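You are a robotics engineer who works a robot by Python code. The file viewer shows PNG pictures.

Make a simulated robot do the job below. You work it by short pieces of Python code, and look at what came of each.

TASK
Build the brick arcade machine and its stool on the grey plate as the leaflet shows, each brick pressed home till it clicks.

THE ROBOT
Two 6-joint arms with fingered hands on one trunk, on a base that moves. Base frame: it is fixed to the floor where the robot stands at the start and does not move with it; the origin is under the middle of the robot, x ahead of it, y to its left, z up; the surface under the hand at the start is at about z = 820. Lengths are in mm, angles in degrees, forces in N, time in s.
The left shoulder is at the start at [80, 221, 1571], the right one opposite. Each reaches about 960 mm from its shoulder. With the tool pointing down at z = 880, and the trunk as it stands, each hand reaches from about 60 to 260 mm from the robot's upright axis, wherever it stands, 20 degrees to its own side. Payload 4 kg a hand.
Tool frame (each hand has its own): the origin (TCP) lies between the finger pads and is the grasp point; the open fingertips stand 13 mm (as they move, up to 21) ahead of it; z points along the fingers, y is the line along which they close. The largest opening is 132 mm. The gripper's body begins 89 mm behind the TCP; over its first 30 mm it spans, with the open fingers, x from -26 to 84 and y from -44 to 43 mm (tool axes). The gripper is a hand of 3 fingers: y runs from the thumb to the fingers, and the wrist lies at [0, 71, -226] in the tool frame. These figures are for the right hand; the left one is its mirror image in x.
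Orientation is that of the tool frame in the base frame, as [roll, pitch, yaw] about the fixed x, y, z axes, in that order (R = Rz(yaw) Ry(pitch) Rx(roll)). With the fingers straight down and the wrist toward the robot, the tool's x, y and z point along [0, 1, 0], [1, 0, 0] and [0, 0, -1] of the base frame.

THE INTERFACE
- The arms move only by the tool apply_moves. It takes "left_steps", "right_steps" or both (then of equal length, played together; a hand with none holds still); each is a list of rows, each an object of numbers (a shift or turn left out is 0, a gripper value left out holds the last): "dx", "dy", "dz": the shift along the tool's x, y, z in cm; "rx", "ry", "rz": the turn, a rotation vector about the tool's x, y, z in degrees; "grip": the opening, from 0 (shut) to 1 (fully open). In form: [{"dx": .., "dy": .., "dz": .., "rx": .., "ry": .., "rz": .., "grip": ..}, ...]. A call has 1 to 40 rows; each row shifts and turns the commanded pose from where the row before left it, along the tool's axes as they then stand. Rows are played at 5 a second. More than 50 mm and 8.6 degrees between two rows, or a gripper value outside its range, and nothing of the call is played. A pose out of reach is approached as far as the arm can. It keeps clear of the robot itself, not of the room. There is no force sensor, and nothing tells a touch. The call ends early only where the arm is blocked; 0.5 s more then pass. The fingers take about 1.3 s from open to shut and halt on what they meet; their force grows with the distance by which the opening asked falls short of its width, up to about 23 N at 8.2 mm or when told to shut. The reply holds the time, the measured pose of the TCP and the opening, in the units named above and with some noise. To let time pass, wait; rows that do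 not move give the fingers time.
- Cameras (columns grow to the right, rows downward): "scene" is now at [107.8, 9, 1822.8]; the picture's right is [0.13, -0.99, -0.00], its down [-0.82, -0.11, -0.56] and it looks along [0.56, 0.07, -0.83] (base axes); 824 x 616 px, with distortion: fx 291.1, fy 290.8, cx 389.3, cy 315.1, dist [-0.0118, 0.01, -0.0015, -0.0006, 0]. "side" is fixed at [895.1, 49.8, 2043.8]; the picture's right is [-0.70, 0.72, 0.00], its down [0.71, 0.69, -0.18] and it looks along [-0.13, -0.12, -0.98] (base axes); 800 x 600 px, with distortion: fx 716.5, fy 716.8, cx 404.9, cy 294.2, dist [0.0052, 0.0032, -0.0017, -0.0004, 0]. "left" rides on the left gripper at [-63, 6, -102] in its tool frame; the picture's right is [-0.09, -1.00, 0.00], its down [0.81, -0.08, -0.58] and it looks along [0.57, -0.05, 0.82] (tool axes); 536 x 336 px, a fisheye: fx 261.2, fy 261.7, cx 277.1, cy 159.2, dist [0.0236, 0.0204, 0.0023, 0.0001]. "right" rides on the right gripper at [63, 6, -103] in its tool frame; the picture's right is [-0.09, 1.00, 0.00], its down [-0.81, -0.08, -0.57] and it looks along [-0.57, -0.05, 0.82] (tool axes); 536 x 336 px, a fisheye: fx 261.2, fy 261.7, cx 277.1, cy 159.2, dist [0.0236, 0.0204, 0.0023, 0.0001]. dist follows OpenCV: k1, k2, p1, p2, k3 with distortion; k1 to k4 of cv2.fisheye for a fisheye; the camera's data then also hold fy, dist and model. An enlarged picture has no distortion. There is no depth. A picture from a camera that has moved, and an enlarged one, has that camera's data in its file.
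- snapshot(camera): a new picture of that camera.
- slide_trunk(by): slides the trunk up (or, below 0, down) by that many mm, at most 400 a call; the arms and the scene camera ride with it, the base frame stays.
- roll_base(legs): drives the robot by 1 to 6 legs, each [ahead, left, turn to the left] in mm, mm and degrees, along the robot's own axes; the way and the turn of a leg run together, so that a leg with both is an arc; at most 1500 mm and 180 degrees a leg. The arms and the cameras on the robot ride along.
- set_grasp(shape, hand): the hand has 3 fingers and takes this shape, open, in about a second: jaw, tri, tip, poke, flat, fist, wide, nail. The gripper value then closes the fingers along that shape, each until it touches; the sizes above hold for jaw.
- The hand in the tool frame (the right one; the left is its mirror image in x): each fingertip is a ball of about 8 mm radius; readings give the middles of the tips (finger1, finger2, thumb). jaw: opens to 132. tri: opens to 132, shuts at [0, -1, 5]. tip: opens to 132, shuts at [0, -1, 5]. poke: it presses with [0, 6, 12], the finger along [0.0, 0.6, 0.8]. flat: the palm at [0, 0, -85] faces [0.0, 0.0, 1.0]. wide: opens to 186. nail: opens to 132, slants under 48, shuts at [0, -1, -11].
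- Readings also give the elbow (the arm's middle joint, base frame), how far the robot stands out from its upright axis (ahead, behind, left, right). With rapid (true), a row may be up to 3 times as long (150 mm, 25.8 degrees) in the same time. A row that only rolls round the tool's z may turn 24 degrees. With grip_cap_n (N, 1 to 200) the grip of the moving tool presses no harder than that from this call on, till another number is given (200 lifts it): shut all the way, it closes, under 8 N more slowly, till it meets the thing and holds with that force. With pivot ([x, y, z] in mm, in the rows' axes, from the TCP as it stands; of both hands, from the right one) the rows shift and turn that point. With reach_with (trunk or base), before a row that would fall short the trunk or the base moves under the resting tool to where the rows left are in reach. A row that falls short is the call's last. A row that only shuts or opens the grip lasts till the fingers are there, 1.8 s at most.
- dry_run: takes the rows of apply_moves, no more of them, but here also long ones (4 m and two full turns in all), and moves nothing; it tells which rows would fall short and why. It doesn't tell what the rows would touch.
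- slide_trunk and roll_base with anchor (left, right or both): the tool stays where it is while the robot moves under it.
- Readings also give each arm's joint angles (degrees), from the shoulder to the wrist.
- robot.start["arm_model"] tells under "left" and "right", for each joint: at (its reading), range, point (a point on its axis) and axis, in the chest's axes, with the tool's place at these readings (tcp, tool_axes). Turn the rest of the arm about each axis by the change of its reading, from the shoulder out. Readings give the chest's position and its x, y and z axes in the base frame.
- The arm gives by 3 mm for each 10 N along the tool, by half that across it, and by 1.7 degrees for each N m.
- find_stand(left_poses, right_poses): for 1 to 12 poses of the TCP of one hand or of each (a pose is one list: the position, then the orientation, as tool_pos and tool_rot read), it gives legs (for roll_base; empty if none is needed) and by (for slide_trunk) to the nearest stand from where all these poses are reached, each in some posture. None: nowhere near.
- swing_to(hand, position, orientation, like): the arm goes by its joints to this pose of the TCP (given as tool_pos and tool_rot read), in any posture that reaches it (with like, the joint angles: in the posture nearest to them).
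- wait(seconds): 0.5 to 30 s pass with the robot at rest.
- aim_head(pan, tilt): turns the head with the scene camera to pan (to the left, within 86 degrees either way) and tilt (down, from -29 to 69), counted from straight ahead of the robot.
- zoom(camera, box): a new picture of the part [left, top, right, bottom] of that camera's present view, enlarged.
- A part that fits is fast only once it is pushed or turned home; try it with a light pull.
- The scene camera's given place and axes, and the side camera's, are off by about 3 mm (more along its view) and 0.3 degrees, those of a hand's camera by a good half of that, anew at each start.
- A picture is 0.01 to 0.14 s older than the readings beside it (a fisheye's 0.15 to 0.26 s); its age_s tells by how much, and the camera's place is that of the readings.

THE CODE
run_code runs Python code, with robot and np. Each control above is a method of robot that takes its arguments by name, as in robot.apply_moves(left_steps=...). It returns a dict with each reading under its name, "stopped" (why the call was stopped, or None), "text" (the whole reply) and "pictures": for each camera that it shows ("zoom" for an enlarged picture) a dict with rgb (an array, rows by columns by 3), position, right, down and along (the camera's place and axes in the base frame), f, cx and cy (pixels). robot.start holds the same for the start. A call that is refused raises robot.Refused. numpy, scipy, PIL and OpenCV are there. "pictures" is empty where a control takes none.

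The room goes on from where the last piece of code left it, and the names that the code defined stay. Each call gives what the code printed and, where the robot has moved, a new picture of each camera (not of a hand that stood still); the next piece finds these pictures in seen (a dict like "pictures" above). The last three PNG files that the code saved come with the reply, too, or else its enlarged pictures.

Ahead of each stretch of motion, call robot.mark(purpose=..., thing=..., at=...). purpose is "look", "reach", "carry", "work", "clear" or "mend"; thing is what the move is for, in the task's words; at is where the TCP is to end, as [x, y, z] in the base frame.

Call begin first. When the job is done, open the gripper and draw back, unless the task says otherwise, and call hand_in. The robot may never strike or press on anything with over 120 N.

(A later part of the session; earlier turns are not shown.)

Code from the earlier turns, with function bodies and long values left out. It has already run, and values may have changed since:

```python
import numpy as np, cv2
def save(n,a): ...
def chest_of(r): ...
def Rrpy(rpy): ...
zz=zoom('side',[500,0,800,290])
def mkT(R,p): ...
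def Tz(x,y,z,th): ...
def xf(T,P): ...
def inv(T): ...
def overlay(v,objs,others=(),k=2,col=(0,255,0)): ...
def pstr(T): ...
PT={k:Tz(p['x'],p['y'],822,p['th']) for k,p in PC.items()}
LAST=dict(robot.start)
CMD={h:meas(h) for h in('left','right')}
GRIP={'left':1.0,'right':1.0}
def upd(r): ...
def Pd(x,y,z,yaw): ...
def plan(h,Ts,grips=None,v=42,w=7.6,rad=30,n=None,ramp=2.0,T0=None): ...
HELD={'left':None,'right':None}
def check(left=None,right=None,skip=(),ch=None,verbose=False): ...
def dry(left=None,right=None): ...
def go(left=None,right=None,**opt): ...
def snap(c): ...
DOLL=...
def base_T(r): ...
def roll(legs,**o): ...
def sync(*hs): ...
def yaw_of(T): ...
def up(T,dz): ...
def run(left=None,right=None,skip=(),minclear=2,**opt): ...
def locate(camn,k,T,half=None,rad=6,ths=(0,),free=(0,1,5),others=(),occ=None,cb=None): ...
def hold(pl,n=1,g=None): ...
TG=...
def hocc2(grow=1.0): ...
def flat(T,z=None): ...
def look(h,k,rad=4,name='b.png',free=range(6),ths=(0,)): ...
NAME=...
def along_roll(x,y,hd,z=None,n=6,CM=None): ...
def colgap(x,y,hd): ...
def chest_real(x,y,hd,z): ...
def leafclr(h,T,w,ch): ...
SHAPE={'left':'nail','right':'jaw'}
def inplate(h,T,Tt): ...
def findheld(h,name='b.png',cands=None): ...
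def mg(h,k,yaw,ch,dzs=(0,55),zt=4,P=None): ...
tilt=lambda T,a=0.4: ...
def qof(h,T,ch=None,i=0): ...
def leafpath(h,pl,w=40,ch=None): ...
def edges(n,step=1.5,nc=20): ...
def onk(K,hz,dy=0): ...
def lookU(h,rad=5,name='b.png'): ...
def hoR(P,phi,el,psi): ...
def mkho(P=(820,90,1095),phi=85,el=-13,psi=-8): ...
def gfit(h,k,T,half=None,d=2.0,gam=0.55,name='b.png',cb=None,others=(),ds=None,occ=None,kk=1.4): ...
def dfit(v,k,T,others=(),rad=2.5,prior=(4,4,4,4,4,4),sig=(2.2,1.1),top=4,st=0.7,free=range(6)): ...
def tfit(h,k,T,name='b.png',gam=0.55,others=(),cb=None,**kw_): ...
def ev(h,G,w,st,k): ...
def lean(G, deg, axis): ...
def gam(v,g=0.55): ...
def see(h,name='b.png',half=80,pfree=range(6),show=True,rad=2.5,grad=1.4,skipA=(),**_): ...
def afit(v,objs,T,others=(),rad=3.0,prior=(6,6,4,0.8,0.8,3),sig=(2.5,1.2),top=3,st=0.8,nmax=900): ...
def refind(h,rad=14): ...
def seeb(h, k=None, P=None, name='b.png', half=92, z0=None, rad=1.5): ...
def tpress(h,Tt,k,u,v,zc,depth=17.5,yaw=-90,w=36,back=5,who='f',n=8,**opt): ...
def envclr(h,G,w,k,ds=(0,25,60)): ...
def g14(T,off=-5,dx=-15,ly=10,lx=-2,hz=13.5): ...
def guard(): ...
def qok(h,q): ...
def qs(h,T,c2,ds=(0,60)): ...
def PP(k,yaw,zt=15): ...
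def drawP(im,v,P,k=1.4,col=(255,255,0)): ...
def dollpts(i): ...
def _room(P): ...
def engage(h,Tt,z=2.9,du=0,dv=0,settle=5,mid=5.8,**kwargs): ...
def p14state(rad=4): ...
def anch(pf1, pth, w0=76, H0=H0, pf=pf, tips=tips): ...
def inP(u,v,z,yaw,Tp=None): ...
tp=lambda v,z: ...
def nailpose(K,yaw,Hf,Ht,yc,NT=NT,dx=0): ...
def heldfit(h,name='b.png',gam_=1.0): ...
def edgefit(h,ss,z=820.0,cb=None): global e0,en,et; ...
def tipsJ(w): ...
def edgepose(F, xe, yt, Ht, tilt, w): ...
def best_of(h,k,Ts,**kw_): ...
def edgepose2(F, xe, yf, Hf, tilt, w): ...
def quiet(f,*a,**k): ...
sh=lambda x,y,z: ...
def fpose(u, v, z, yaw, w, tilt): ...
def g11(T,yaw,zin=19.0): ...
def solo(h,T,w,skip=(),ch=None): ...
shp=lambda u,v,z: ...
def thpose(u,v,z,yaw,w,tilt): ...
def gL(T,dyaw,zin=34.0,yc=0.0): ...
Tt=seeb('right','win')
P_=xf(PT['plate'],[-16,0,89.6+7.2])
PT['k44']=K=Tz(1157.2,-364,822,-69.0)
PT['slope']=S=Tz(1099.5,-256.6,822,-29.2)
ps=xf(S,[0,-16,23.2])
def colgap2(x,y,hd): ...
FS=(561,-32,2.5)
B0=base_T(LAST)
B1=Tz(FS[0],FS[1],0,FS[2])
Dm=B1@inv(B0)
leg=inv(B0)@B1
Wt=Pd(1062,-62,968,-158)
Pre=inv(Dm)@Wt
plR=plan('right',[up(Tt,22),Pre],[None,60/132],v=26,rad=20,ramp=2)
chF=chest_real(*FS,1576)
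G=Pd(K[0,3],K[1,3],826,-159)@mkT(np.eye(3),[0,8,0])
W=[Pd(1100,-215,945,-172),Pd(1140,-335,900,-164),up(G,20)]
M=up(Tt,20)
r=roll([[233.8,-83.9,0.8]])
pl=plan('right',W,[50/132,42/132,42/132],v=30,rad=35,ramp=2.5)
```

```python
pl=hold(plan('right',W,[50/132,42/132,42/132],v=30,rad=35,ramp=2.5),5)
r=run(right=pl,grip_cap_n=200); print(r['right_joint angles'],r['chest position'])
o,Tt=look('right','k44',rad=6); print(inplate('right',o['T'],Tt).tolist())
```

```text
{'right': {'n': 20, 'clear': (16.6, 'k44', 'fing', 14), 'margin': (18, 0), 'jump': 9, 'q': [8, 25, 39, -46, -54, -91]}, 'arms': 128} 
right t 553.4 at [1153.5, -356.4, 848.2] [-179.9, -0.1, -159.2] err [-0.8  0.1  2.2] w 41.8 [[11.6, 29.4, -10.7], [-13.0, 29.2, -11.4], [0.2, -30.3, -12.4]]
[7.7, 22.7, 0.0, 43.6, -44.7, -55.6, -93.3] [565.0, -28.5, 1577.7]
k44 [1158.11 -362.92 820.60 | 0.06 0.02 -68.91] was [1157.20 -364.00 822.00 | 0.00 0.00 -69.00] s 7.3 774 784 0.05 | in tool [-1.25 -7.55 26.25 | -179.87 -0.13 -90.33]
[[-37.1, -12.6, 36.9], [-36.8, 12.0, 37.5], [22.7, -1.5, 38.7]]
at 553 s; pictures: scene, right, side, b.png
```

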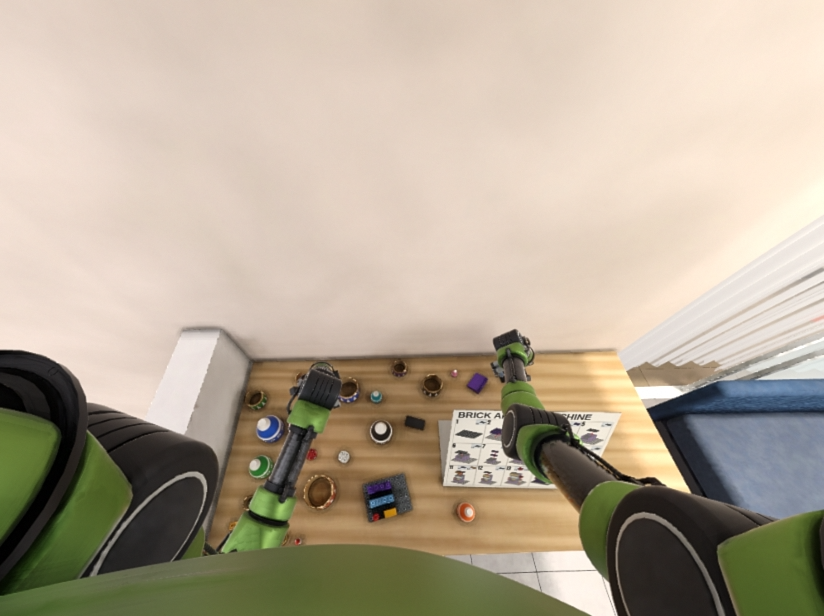

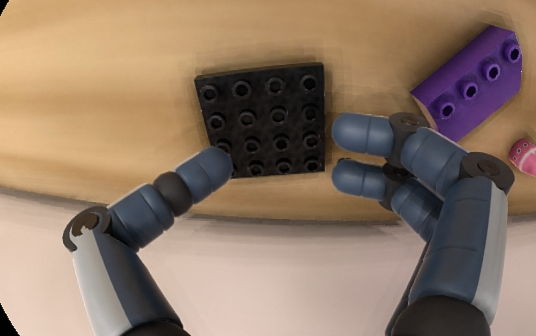

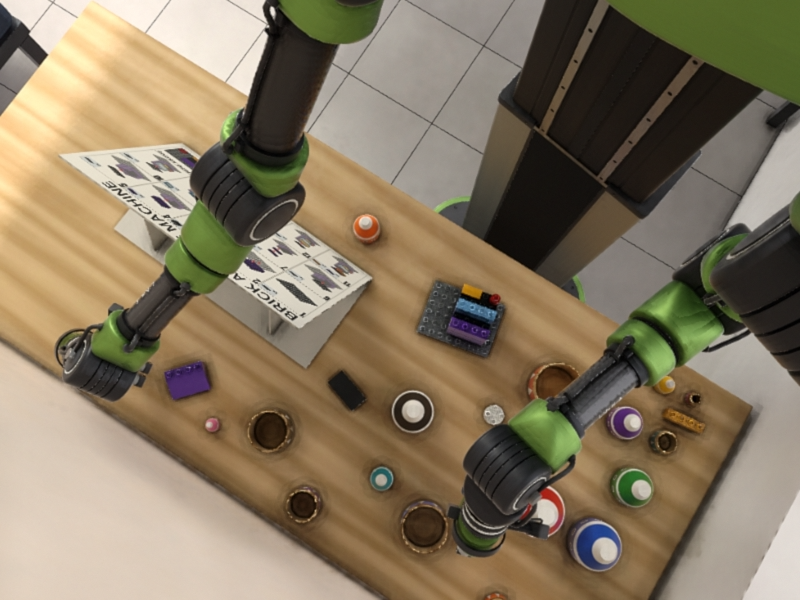

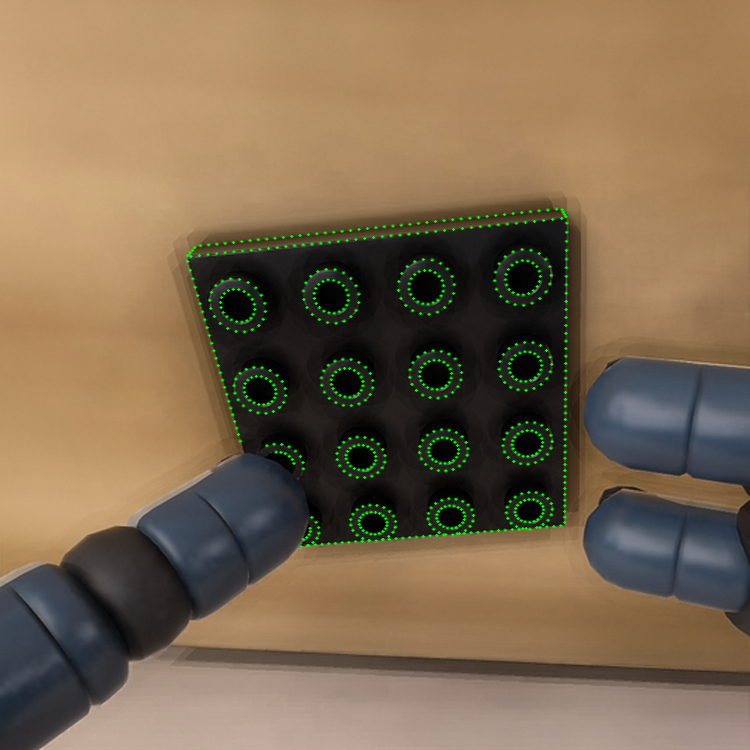

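```python
PT['k44']=K=flat(o['T'],o['T'][2,3]); CMD['right']=Tt
G=Pd(K[0,3],K[1,3],K[2,3]+3.8,yaw_of(K)-90)@mkT(Rrpy([-0.3,0,0]),[0,9.8,0])
T1=up(G,10)
r=run(right=hold(plan('right',[T1,G],[34.5/132,34.5/132],v=7,rad=4,ramp=1.5),5),skip=('k44',)); o,Tt=look('right','k44',rad=3); print(inplate('right',o['T'],Tt).tolist())
```

```text
{'right': {'n': 10, 'clear': (11.9, 'slope', 'fing', 4), 'margin': (25, 4), 'jump': 5, 'q': [8, 30, 27, -50, -48, -84]}, 'arms': 291} 
right t 555.5 at [1154.0, -354.1, 824.8] [179.8, 0.0, -158.8] err [-0.6 -0.3  0.4] w 34.3 [[12.5, 24.8, -11.3], [-11.8, 25.0, -10.6], [-0.9, -25.9, -12.7]]
k44 [1158.07 -363.82 821.07 | 0.05 0.17 -68.96] was [1158.11 -362.92 820.60 | 0.00 0.00 -68.91] s 7.5 690 720 0.03 | in tool [0.55 -9.89 2.96 | -179.96 0.16 -89.87]
[[-34.6, -12.0, 14.4], [-34.9, 12.3, 13.6], [16.0, 1.5, 15.6]]
at 556 s; pictures: scene, right, side, b.png
```

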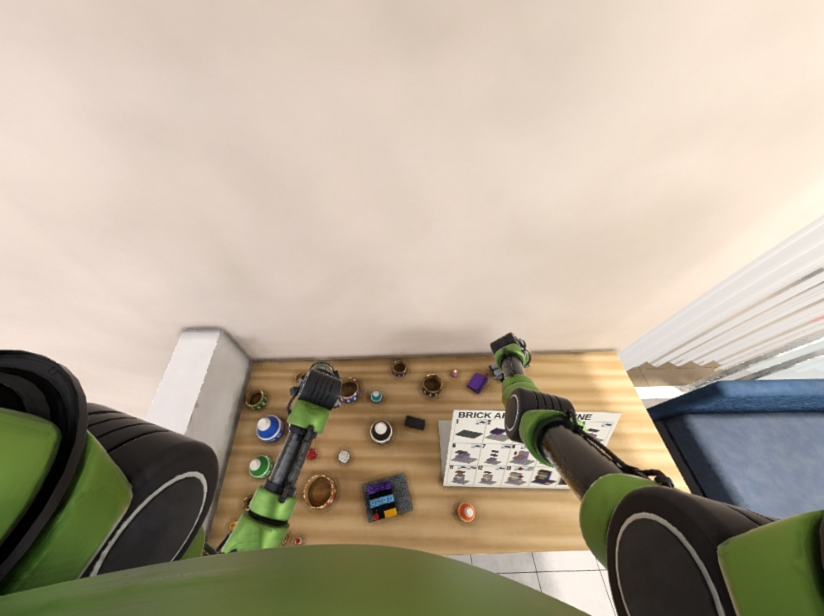

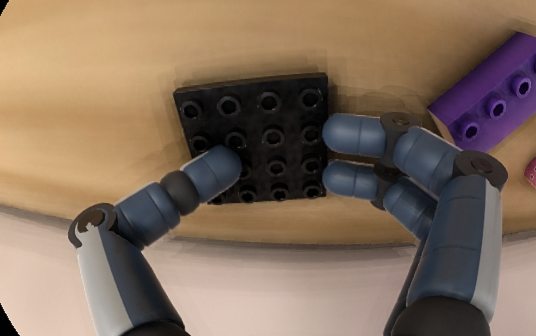

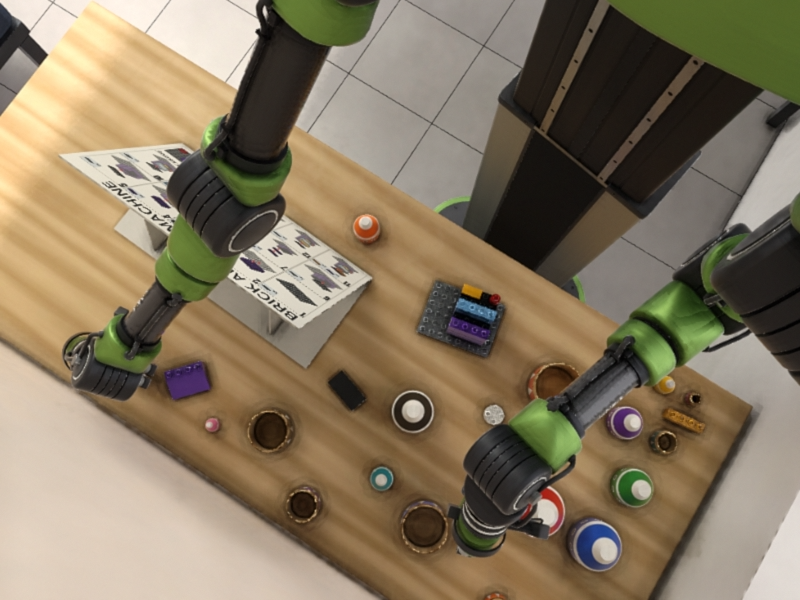

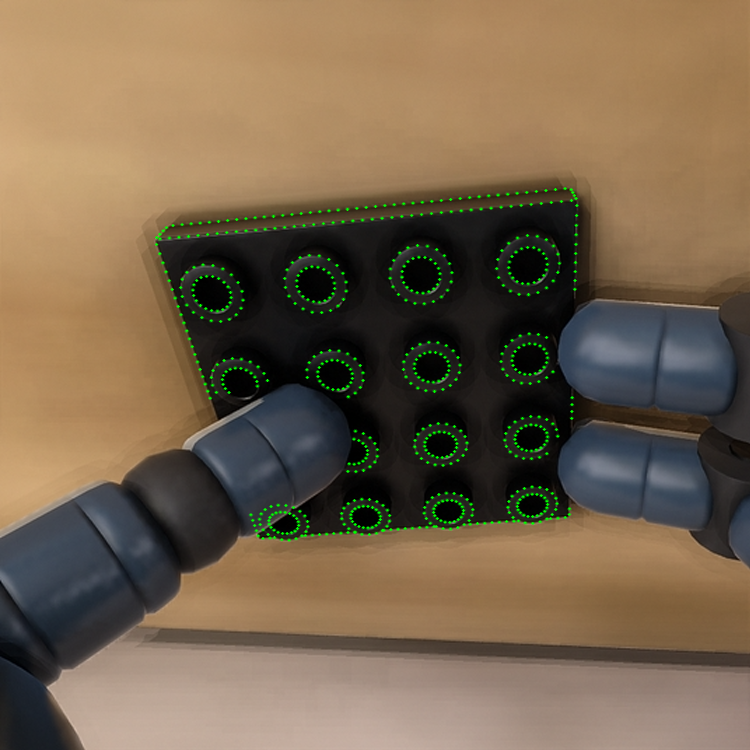

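```python
cb=snap('right'); os_=locate('right','slope',PT['slope'],rad=4,free=(0,1,2,5),occ=hocc2(),cb=cb); print('slope',pstr(os_['T']),os_['inf']['n'],os_['inf']['nvis'],os_['inf']['med'])
PT['k44']=flat(o['T'],o['T'][2,3]); C=up(CMD['right'],0.3)@mkT(np.eye(3),[0.5,0,0])
r=go(right=[(C,None),(C,0.0),(C,None),(C,None)],grip_cap_n=9)
o,Tt=look('right','k44',rad=3,name='a.png'); print(inplate('right',o['T'],Tt).tolist()); HELD['right']=('k44',inv(Tt)@o['T'])
if 24<LAST['right_gripper_width']<33:
    robot.mark(purpose='carry',thing=NAME['k44'],at=(ps+[0,0,4]).round().tolist())
    r=go(right=[(up(C,3),None),(up(C,7),None),(up(C,10),None),(up(C,10),None),(up(C,10),None)]); o,Tt=findheld('right')
```

```text
slope [1100.13 -256.45 821.24 | 0.00 0.00 -29.16] 206 212 0.01
right t 557.0 at [1152.6, -354.4, 825.0] [179.6, 0.0, -158.7] err [-1.5 -0.4  0.3] w 29.8 [[12.5, 22.4, -10.9], [-12.6, 23.2, -10.9], [0.2, -23.9, -12.0]]
k44 [1156.65 -363.13 820.72 | 0.02 0.03 -69.19] was [1158.07 -363.82 821.07 | 0.00 0.00 -68.96] s 7.2 641 674 0.02 | in tool [0.41 -9.68 3.07 | -179.96 0.29 -89.57]
[[-31.9, -12.3, 14.1], [-32.9, 12.8, 14.1], [14.3, 0.3, 15.0]]
right t 558.1 at [1152.8, -355.5, 834.7] [179.6, -0.1, -158.8] err [-1.3 -1.5  0. ] w 28.4 [[12.5, 22.4, -10.9], [-11.9, 22.9, -10.1], [-0.1, -24.3, -11.3]]
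in hand [0.45 -9.74 3.64 | 179.22 -0.13 -89.63] was [0.41 -9.68 3.07 | -179.96 0.29 -89.57] world [1156.18 -363.93 829.35 | -0.88 0.48 -69.16] 629 659 0.04
[[-32.1, -12.5, 14.3], [-32.7, 12.0, 13.8], [14.5, 0.4, 15.0]]
at 558 s; pictures: scene, right, side, a.png, b.png
```

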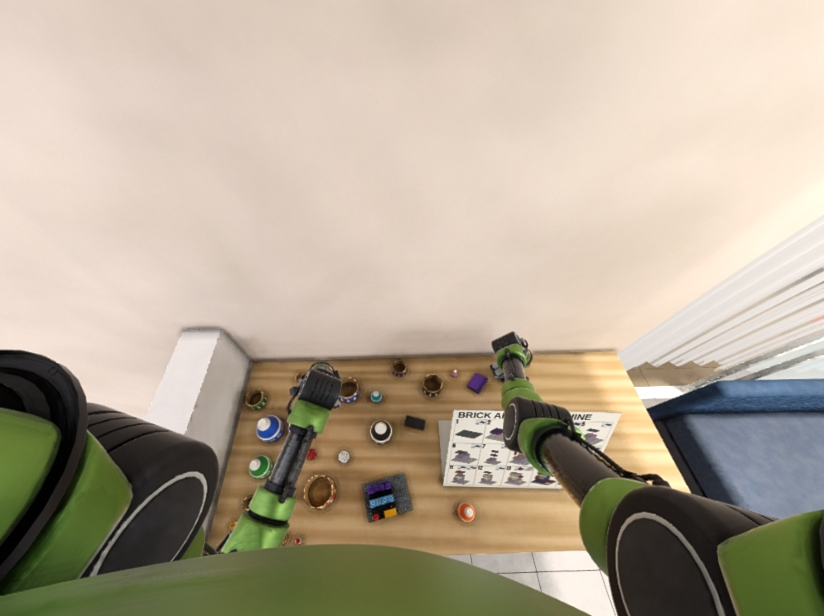

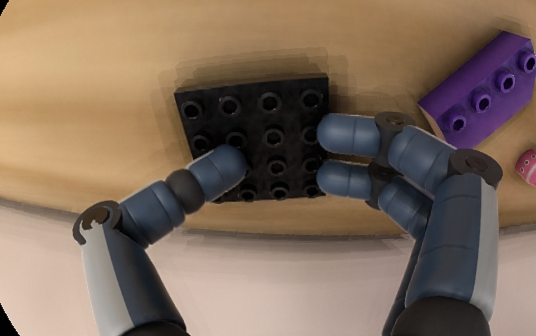

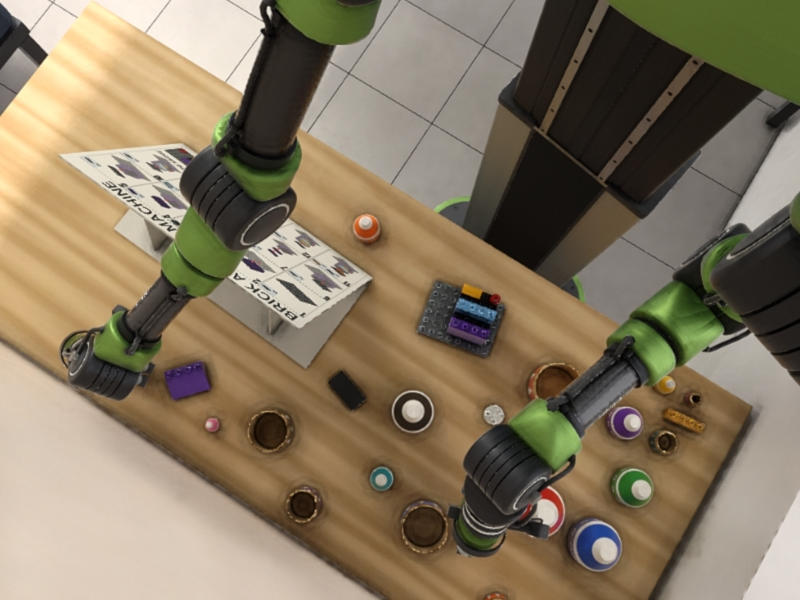

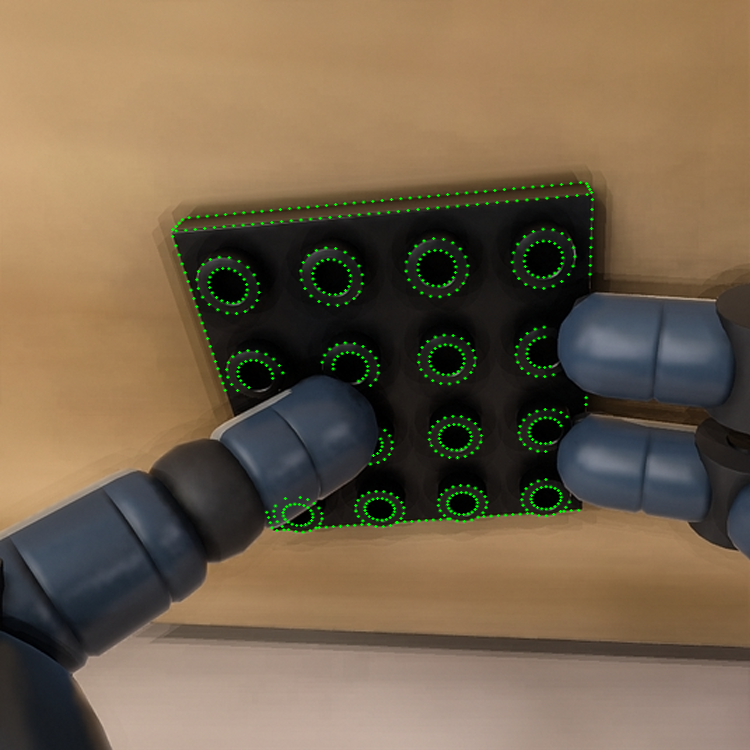

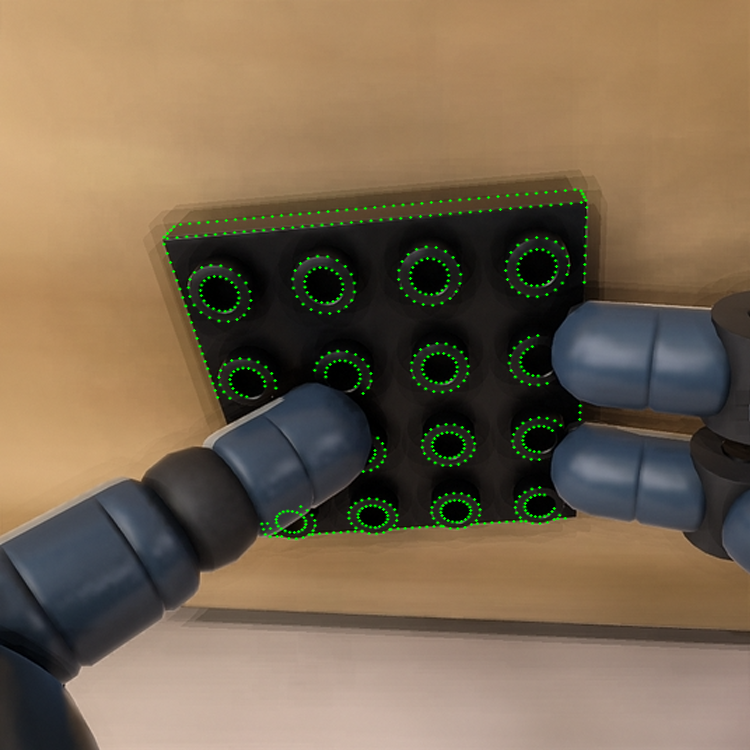

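```python
HELD['right']=('k44',inv(Tt)@o['T']); CMD['right']=Tt; PT['slope']=S=flat(os_['T'],821.0); ps=xf(S,[0,-16,23.04])
Pk=Tz(ps[0],ps[1],ps[2],-99); P_=Pk@inv(HELD['right'][1]); M=up(Tt,21); M[:3,3]+=[-4,6,0]
pl=hold(plan('right',[M,up(P_,8),up(P_,3.5)],v=16,rad=12,ramp=2.5),4); print(leafpath('right',pl),[check(right=[p])['right']['clear'][:2] for p in pl[:-4]])
r=run(right=pl,minclear=1); o,Tt=findheld('right')
cb=snap('right'); os_=locate('right','slope',S,rad=3,free=(0,1,2),occ=hocc2(),cb=cb,others=[('k44',o['T'])]); print('slope',pstr(os_['T']),os_['inf']['n'],os_['inf']['nvis'],'k44 on slope',pstr(inv(os_['T'])@o['T']),pstr(inv(S)@o['T']))
save('a.png',overlay(os_['v'],[('slope',os_['T'])],[('k44',o['T'])],k=1.4))
```

```text
([70, 66, 63, 61, 59, 57, 55, 54, 53, 52, 51, 51, 51, 51, 51], 31) [(20.4, 'slope'), (24.3, 'slope'), (26.6, 'slope'), (22.3, 'slope'), (15.3, 'slope'), (7.7, 'slope'), (8.2, 'slope'), (7.9, 'slope'), (7.8, 'slope'), (6.4, 'slope'), (4.3, 'slope')]
{'right': {'n': 15, 'clear': (4.3, 'slope', 'held', 10), 'margin': (31, 9), 'jump': 6, 'q': [-5, 18, 52, -39, -83, -64]}, 'arms': 258} 
right t 561.2 at [1092.5, -260.0, 854.3] [-179.7, 0.8, 171.7] err [-1.7  0.8  3.1] w 28.6 [[12.5, 22.4, -10.9], [-11.9, 22.9, -10.1], [0.2, -22.8, -12.1]]
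in hand [0.49 -9.57 3.78 | 179.59 -0.26 -89.47] was [0.45 -9.74 3.64 | 179.22 -0.13 -89.63] world [1091.51 -269.44 849.53 | 0.55 0.10 -98.84] 631 661 0.02
[[-31.9, -12.4, 14.4], [-32.6, 12.0, 13.8], [13.2, 0.3, 15.9]]
slope [1099.94 -256.34 821.53 | 0.00 0.00 -28.95] 84 95 k44 on slope [-1.04 -15.54 28.00 | 0.55 0.10 -69.89] [-1.19 -15.54 28.53 | 0.55 0.10 -69.68]
at 561 s; pictures: scene, right, side, b.png, a.png
```

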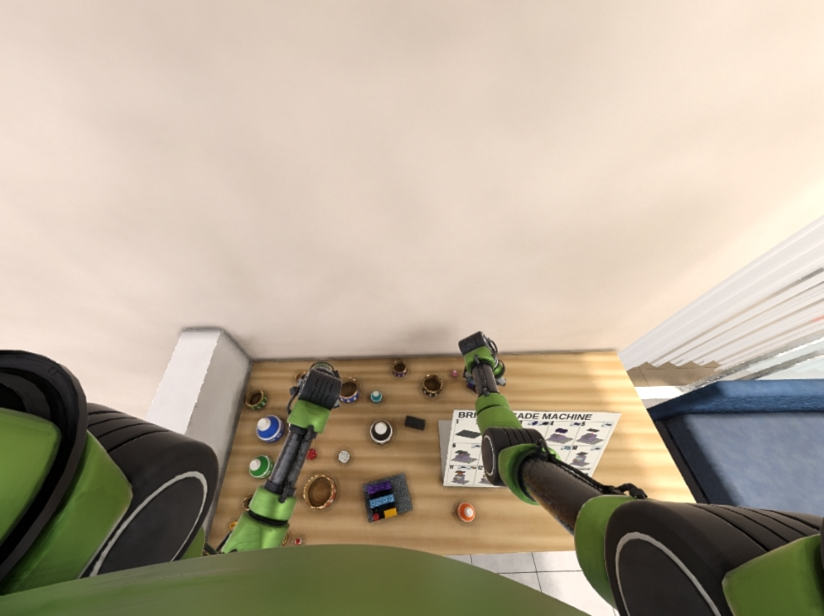

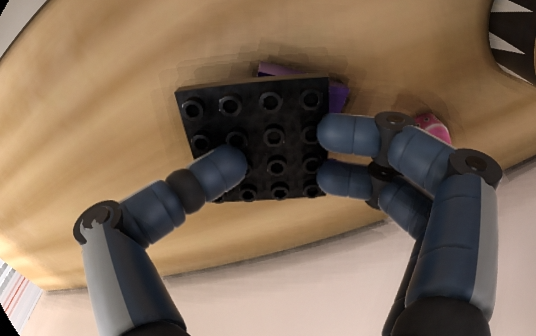

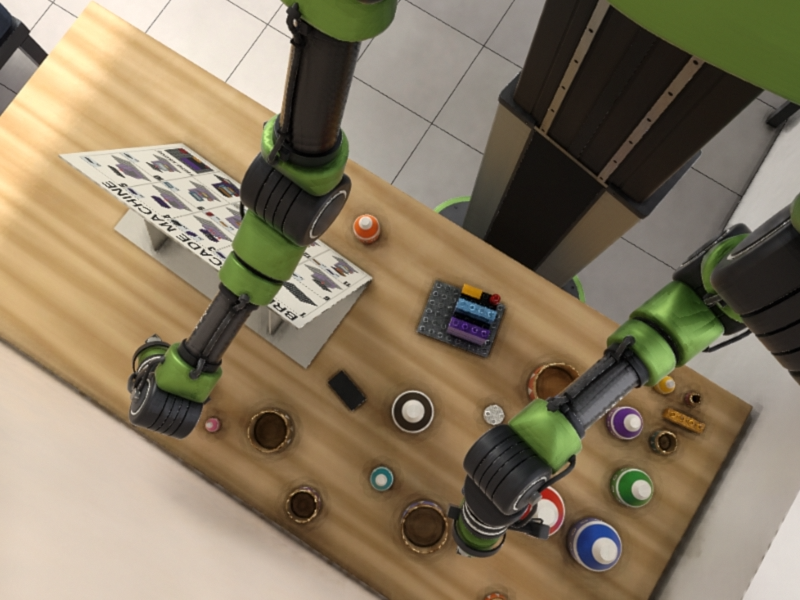

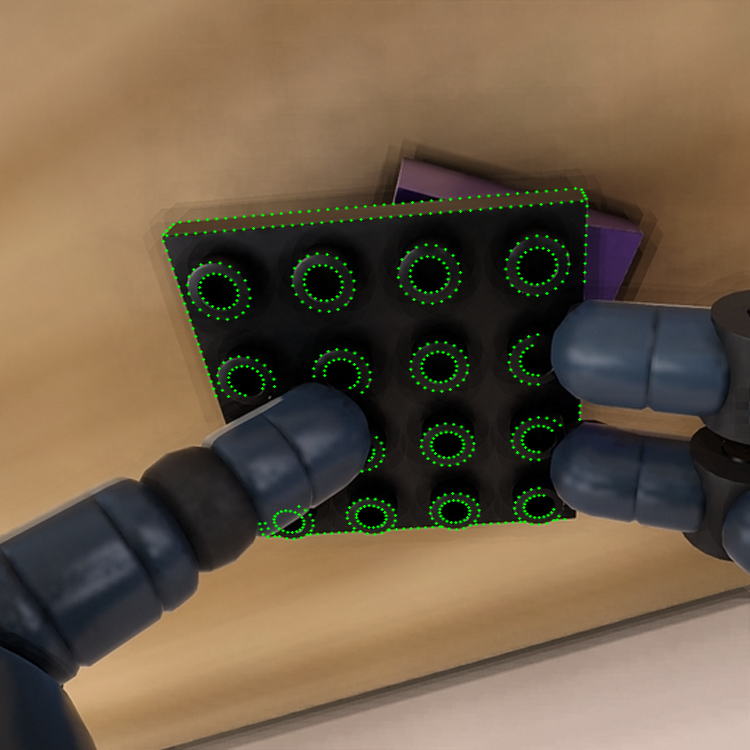

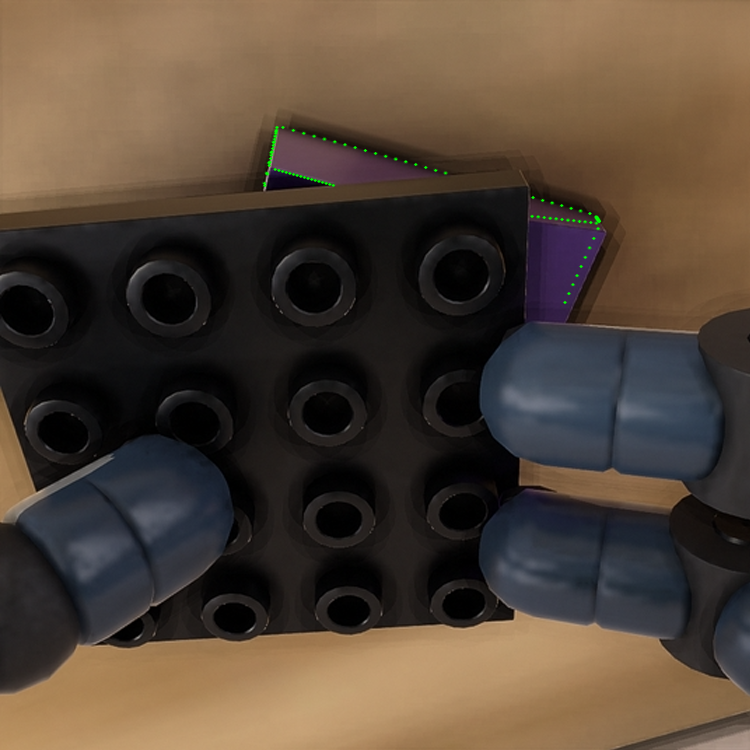

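```python
HELD['right']=('k44',inv(Tt)@o['T']); CMD['right']=Tt; S=flat(os_['T'],821.3); PT['slope']=S; ps=xf(S,[0,-16,23.04])
Pk=Tz(ps[0],ps[1],ps[2]-0.4,-98.9); P_=Pk@inv(HELD['right'][1])
r=go(right=hold(plan('right',[P_],n=4,ramp=1.5),4)); o,Tt=findheld('right',name=None); print('on slope',pstr(inv(S)@o['T']))
zz=(inv(S)@o['T'])[2,3]
assert zz<24.3
r=go(right=[(P_,35.5/132),(P_,None)]); HELD['right']=None; PT['k44']=o['T']
Hj=Pd(ps[0],ps[1],ps[2]+7.2+33,-188.9); SHAPE['right']='jaw'; print(check(right=[(Hj,1.0)]),leafclr('right',Hj,132,chest_of(LAST))); SHAPE['right']='nail'
robot.mark(purpose='reach',thing=NAME['k44'],at=up(Hj,-33)[:3,3].round().tolist())
r=run(right=plan('right',[up(P_,10),Hj],v=12,rad=6,ramp=1.5),skip=('k44',),grip_cap_n=200)
upd(robot.set_grasp(shape='jaw',hand='right')); GRIP['right']=1.0; SHAPE['right']='jaw'
r=run(right=hold(plan('right',[up(Hj,-2),up(Hj,-13)],[90/132,76/132],n=5,ramp=1.5),5),skip=('k44',)); o,Tt=findheld('right') if 0 else look('right','k44',rad=4); print(inplate('right',o['T'],Tt).tolist(),pstr(inv(S)@o['T']))
```

```text
right t 562.9 at [1091.8, -261.9, 849.7] [-179.7, 0.8, 171.7] err [-2.3 -1.   2. ] w 29.1 [[12.5, 22.4, -10.9], [-11.9, 22.9, -10.1], [-0.6, -24.1, -11.8]]
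in hand [0.55 -9.69 3.49 | 179.14 -0.11 -89.51] was [0.49 -9.57 3.78 | 179.59 -0.26 -89.47] world [1092.96 -271.08 844.45 | -0.05 -0.04 -98.81] 638 668 0.05
[[-32.0, -12.4, 14.1], [-32.7, 12.0, 13.7], [14.4, 1.0, 15.3]]
Traceback (most recent call last):
  File "code307", line 3, in <module>
    r=go(right=hold(plan('right',[P_],n=4,ramp=1.5),4)); o,Tt=findheld('right',name=None); print('on slope',pstr(inv(S)@o['T']))
                                                              ~~~~~~~~^^^^^^^^^^^^^^^^^^^
  File "code137", line 15, in findheld
    save(name,overlay(o['v'],[(k,o['T'])],k=1.4)); return o,Tt
    ~~~~^^^^^^^^^^^^^^^^^^^^^^^^^^^^^^^^^^^^^^^^^
  File "code2", line 41, in save
    def save(n,a): Image.fromarray(np.ascontiguousarray(a).astype(np.uint8)).save(n)
                   ~~~~~~~~~~~~~~~~~~~~~~~~~~~~~~~~~~~~~~~~~~~~~~~~~~~~~~~~~~~~~~^^^
ValueError: unknown file extension:
at 563 s; pictures: scene, right, side, 2310_zoom.png, 2313_zoom.png, 2316_zoom.png
```

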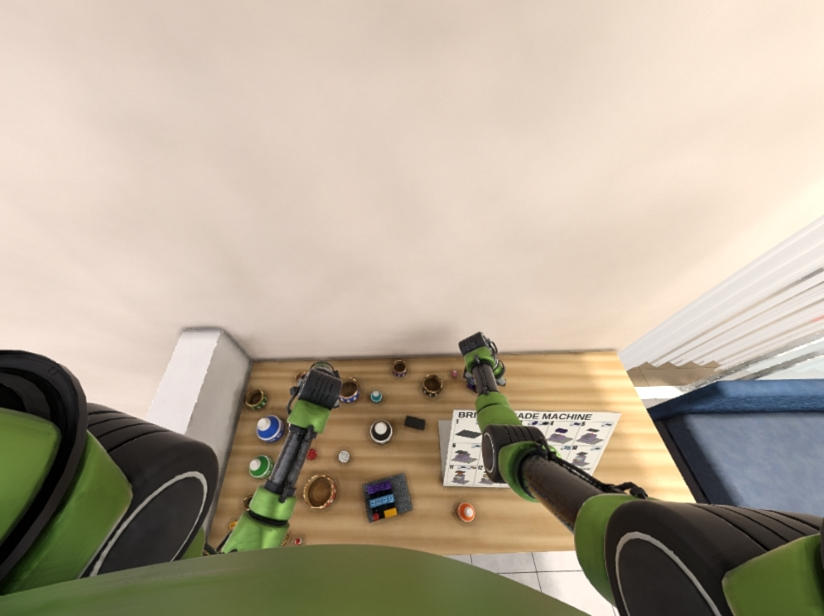

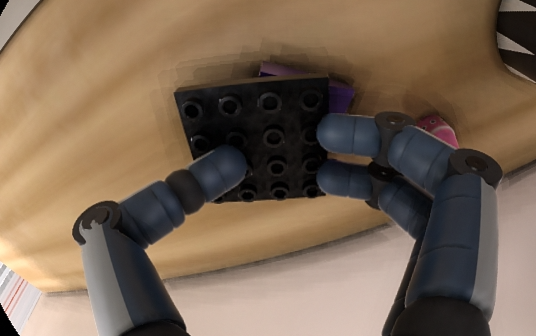

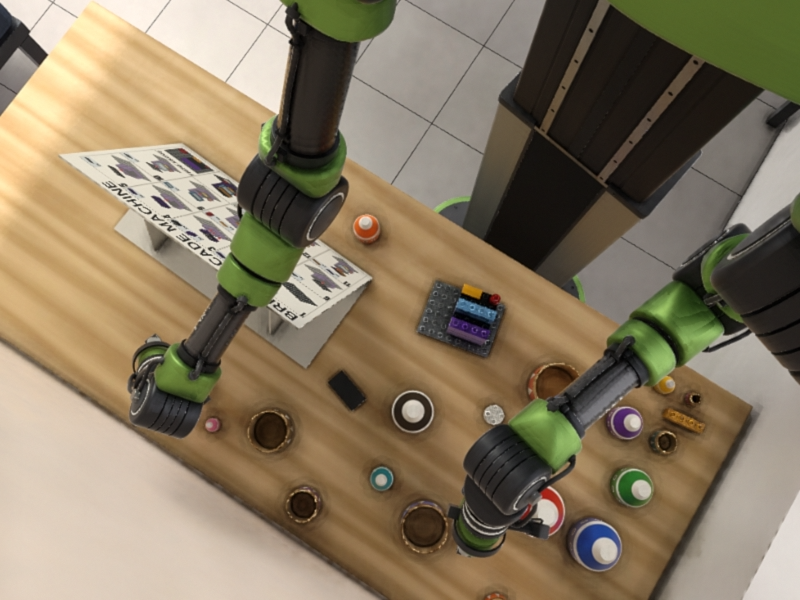

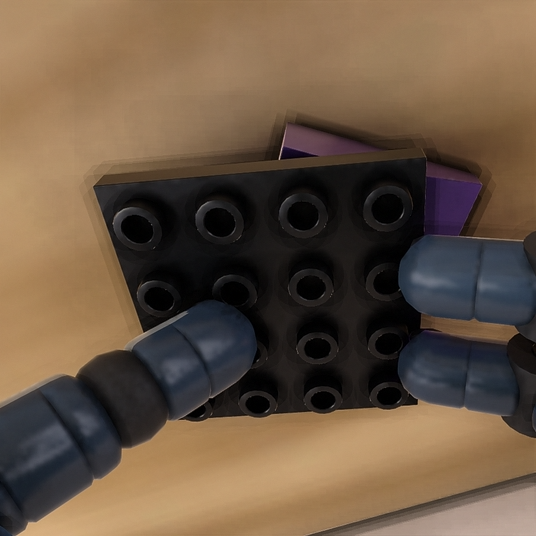

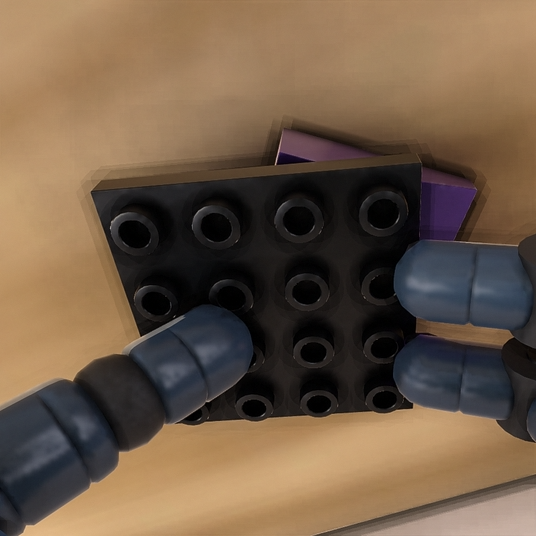

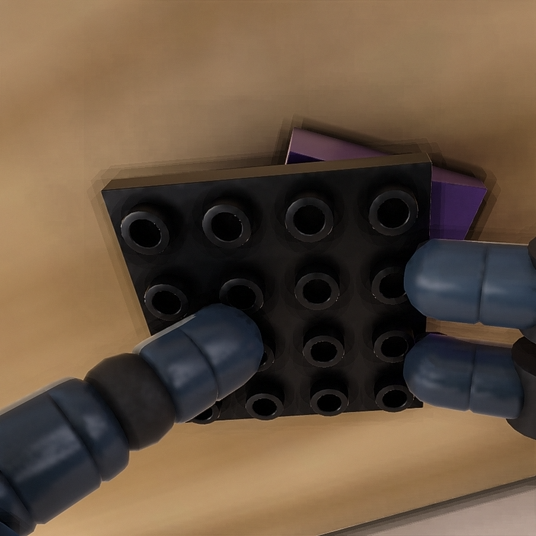

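```python
o,Tt=findheld('right'); print('on slope',pstr(inv(S)@o['T']))
r=go(right=[(P_,35.5/132),(P_,None)]); HELD['right']=None; PT['k44']=o['T']
Hj=Pd(ps[0],ps[1],ps[2]+7.2+33,-188.9); SHAPE['right']='jaw'; c=check(right=[(Hj,1.0)]); print(c,leafclr('right',Hj,132,chest_of(LAST))); SHAPE['right']='nail'
robot.mark(purpose='reach',thing=NAME['k44'],at=up(Hj,-33)[:3,3].round().tolist())
r=run(right=plan('right',[up(P_,10),Hj],v=12,rad=6,ramp=1.5),skip=('k44',),grip_cap_n=200)
assert c['right']['clear'][0]>8
upd(robot.set_grasp(shape='jaw',hand='right')); GRIP['right']=1.0; SHAPE['right']='jaw'
r=run(right=hold(plan('right',[up(Hj,-2),up(Hj,-13)],[90/132,76/132],n=5,ramp=1.5),5),skip=('k44',)); o,Tt=look('right','k44',rad=4); print(inplate('right',o['T'],Tt).tolist(),pstr(inv(S)@o['T']))
```

```text
in hand [0.55 -9.69 3.48 | 179.14 -0.10 -89.50] was [0.49 -9.57 3.78 | 179.59 -0.26 -89.47] world [1092.96 -271.08 844.45 | -0.05 -0.05 -98.82] 638 668 0.05
[[-32.0, -12.4, 14.1], [-32.7, 12.0, 13.7], [14.4, 1.0, 15.3]]
on slope [1.02 -16.28 23.15 | -0.05 -0.05 -69.86]
right t 563.9 at [1092.3, -261.4, 847.8] [-179.7, 0.8, 171.7] err [-1.8 -0.5  0.1] w 34.6 [[12.2, 26.0, -10.9], [-12.0, 25.2, -10.4], [-0.2, -26.4, -12.7]]
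{'right': {'n': 1, 'clear': (18.9, 'doll3', 'fing', 0), 'margin': (26, 0), 'jump': 0, 'q': [-3, 15, 62, -39, -89, -70]}, 'arms': 265} (59, 26)
{'right': {'n': 5, 'clear': (12.3, 'slope', 'fing', 0), 'margin': (26, 4), 'jump': 4, 'q': [-3, 15, 62, -39, -89, -70]}, 'arms': 257} 
right t 565.5 at [1092.9, -272.4, 883.4] [179.9, 0.1, 170.8] err [ 0.7 -2.1 -1.1] w 35.4 [[12.2, 26.0, -10.9], [-12.0, 25.2, -10.4], [0.0, -27.0, -11.7]]
{'right': {'n': 10, 'clear': (18.4, 'slope', 'fing', 4), 'margin': (26, 0), 'jump': 1, 'q': [-3, 16, 58, -39, -87, -69]}, 'arms': 264} 
right t 568.5 at [1091.6, -272.3, 871.2] [179.9, 0.1, 170.8] err [-0.6 -2.  -0.3] w 76.5 [[11.8, 45.7, 5.7], [-12.0, 44.9, 6.7], [-1.0, -46.7, 4.2]]
k44 [1092.04 -270.49 844.33 | 0.04 0.08 -99.22] was [1092.96 -271.08 844.45 | -0.05 -0.05 -98.82] s 7.4 848 860 0.07 | in tool [0.23 0.40 26.38 | 179.84 0.05 -90.08]
[[-45.3, -11.6, 20.7], [-44.5, 12.2, 19.8], [47.1, 1.1, 22.1]] [-0.07 -16.21 23.03 | 0.04 0.08 -70.27]
at 569 s; pictures: scene, right, side, b.png
```

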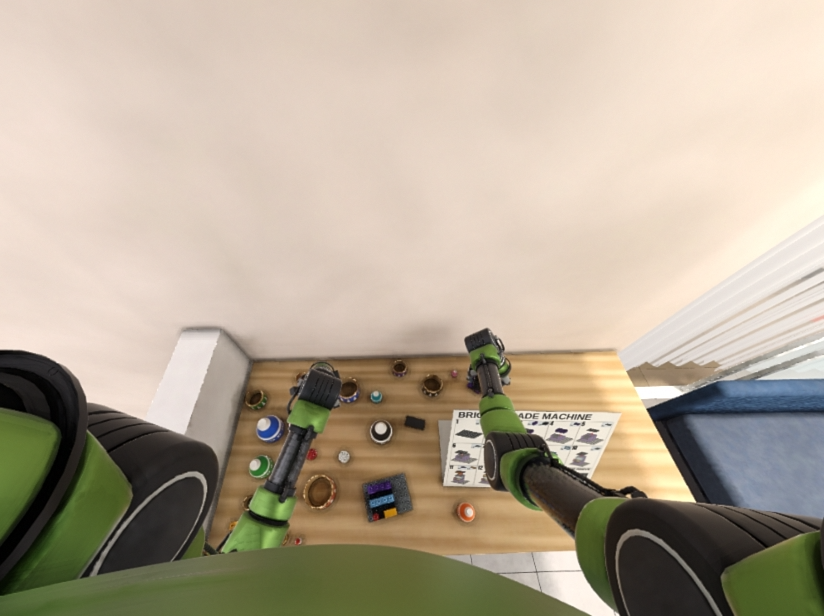

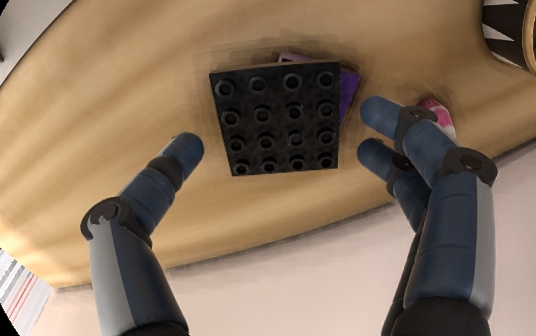

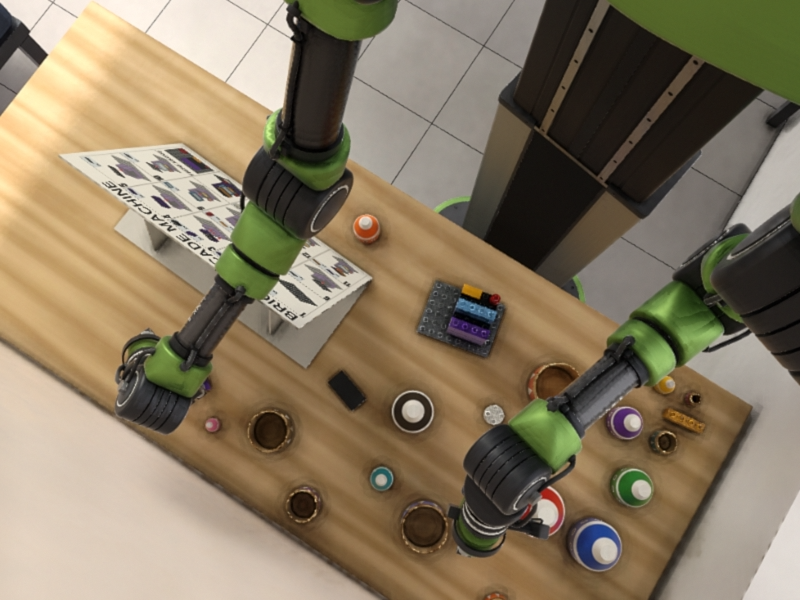

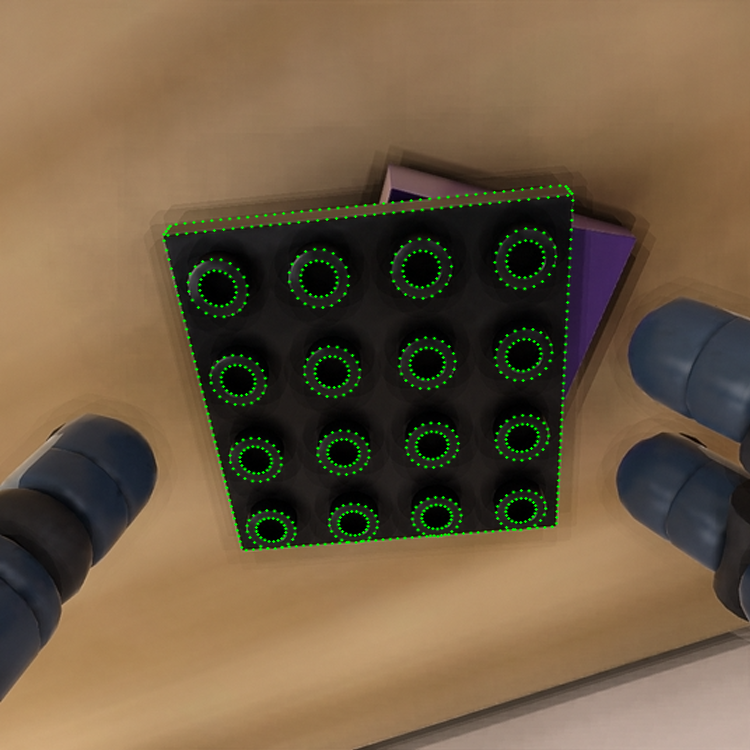

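```python
import inspect
print({k:pstr(T) for k,T in PT.items()})
print(TG)
print(DOLL)
```

```text
{'k44': '[1092.96 -271.08 844.45 | -0.05 -0.05 -98.82]', 'slope': '[1099.94 -256.34 821.30 | 0.00 0.00 -28.95]', 'plate': '[700.79 0.46 822.00 | 0.00 0.00 -66.48]', 'ktile': '[924.76 -54.22 822.00 | 0.00 0.00 -94.91]', 'w22': '[782.67 150.50 822.00 | 0.00 0.00 -100.23]', 'r22': '[773.21 254.80 822.00 | 0.00 0.00 -38.64]', 'o14': '[567.02 383.92 822.00 | 0.00 0.00 -71.08]'}
{'p24R': (-16, -16, 6.4, 0), 'p24L': (-16, 16, 6.4, 0), 'p24F': (-16, 16, 25.6, 0), 'k22': (-16, -16, 25.6, 0), 'p12L': (-40, -16, 25.6, 90), 'p12R': (8, -16, 25.6, 90), 'k24': (-16, 16, 44.8, 0), 'k34': (-16, -24, 44.8, 0), 'p14R': (-16, 24, 51.2, 0), 'p14L': (-16, 24, 70.4, 0), 'otile': (0, -40, 51.2, 0), 'r11': (-40, -40, 51.2, 0), 'win': (-16, -8, 51.2, 0), 'k44': (-16, 0, 89.6, 0), 'slope': (-16, 8, 96, 0), 'o14': (-16, -24, 96, 0), 'ktile': (-16, -16, 115.2, 0), 'w22': (48, -32, 6.4, 0), 'r22': (48, -32, 25.6, 0)}
[(873, 49, 34, 98, 1), (985, 87, 19, 60, 1), (705, -224, 25, 66, 1), (1118, -173, 12, 43, 1), (821, 403, 37.5, 97, 1), (845.7, 299, 42, 107, 1), (np.float64(709.5246398497753), np.float64(389.0594467786214), 30.5, 78, 1), (np.float64(639.1246398497753), np.float64(313.5594467786214), 26.5, 68, 1), (560, 216.5, 7, 34, 1), (680, 193, 42, 44, 0), (np.float64(617.5246398497753), np.float64(382.5594467786214), 18.5, 23, 0), (990, 185, 39, 42, 0), (1100, 24, 27, 34, 0), (1056, -98, 35, 38, 0), (558.4, 266.7, 14, 20, 0), (np.float64(546.5246398497753), np.float64(321.0594467786214), 15, 45, 1), (np.float64(530.5246398497753), np.float64(370.0594467786214), 10.5, 18, 0)]
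at 569 s; pictures: none, as the robot has not moved
```

```python
o,Tt=look('right','k44',rad=2)
sc_=snap('scene'); sd_=snap('side')
save('sc.png',sc_['rgb']); save('sd.png',sd_['rgb'])
print(pstr(Tt), LAST['right_gripper_width'], LAST['right_fingertips'])
```

```text
k44 [1092.03 -270.51 844.37 | -0.01 0.05 -99.24] was [1092.96 -271.08 844.45 | -0.05 -0.05 -98.82] s 7.3 848 860 0.06 | in tool [0.23 0.39 26.34 | 179.79 0.08 -90.07]
[1092.09 -270.97 870.71 | 179.87 0.20 170.69] 76.5 [[11.8, 45.7, 5.7], [-12.0, 44.9, 6.7], [-1.0, -46.7, 4.2]]
at 569 s; pictures: b.png, sc.png, sd.png
```

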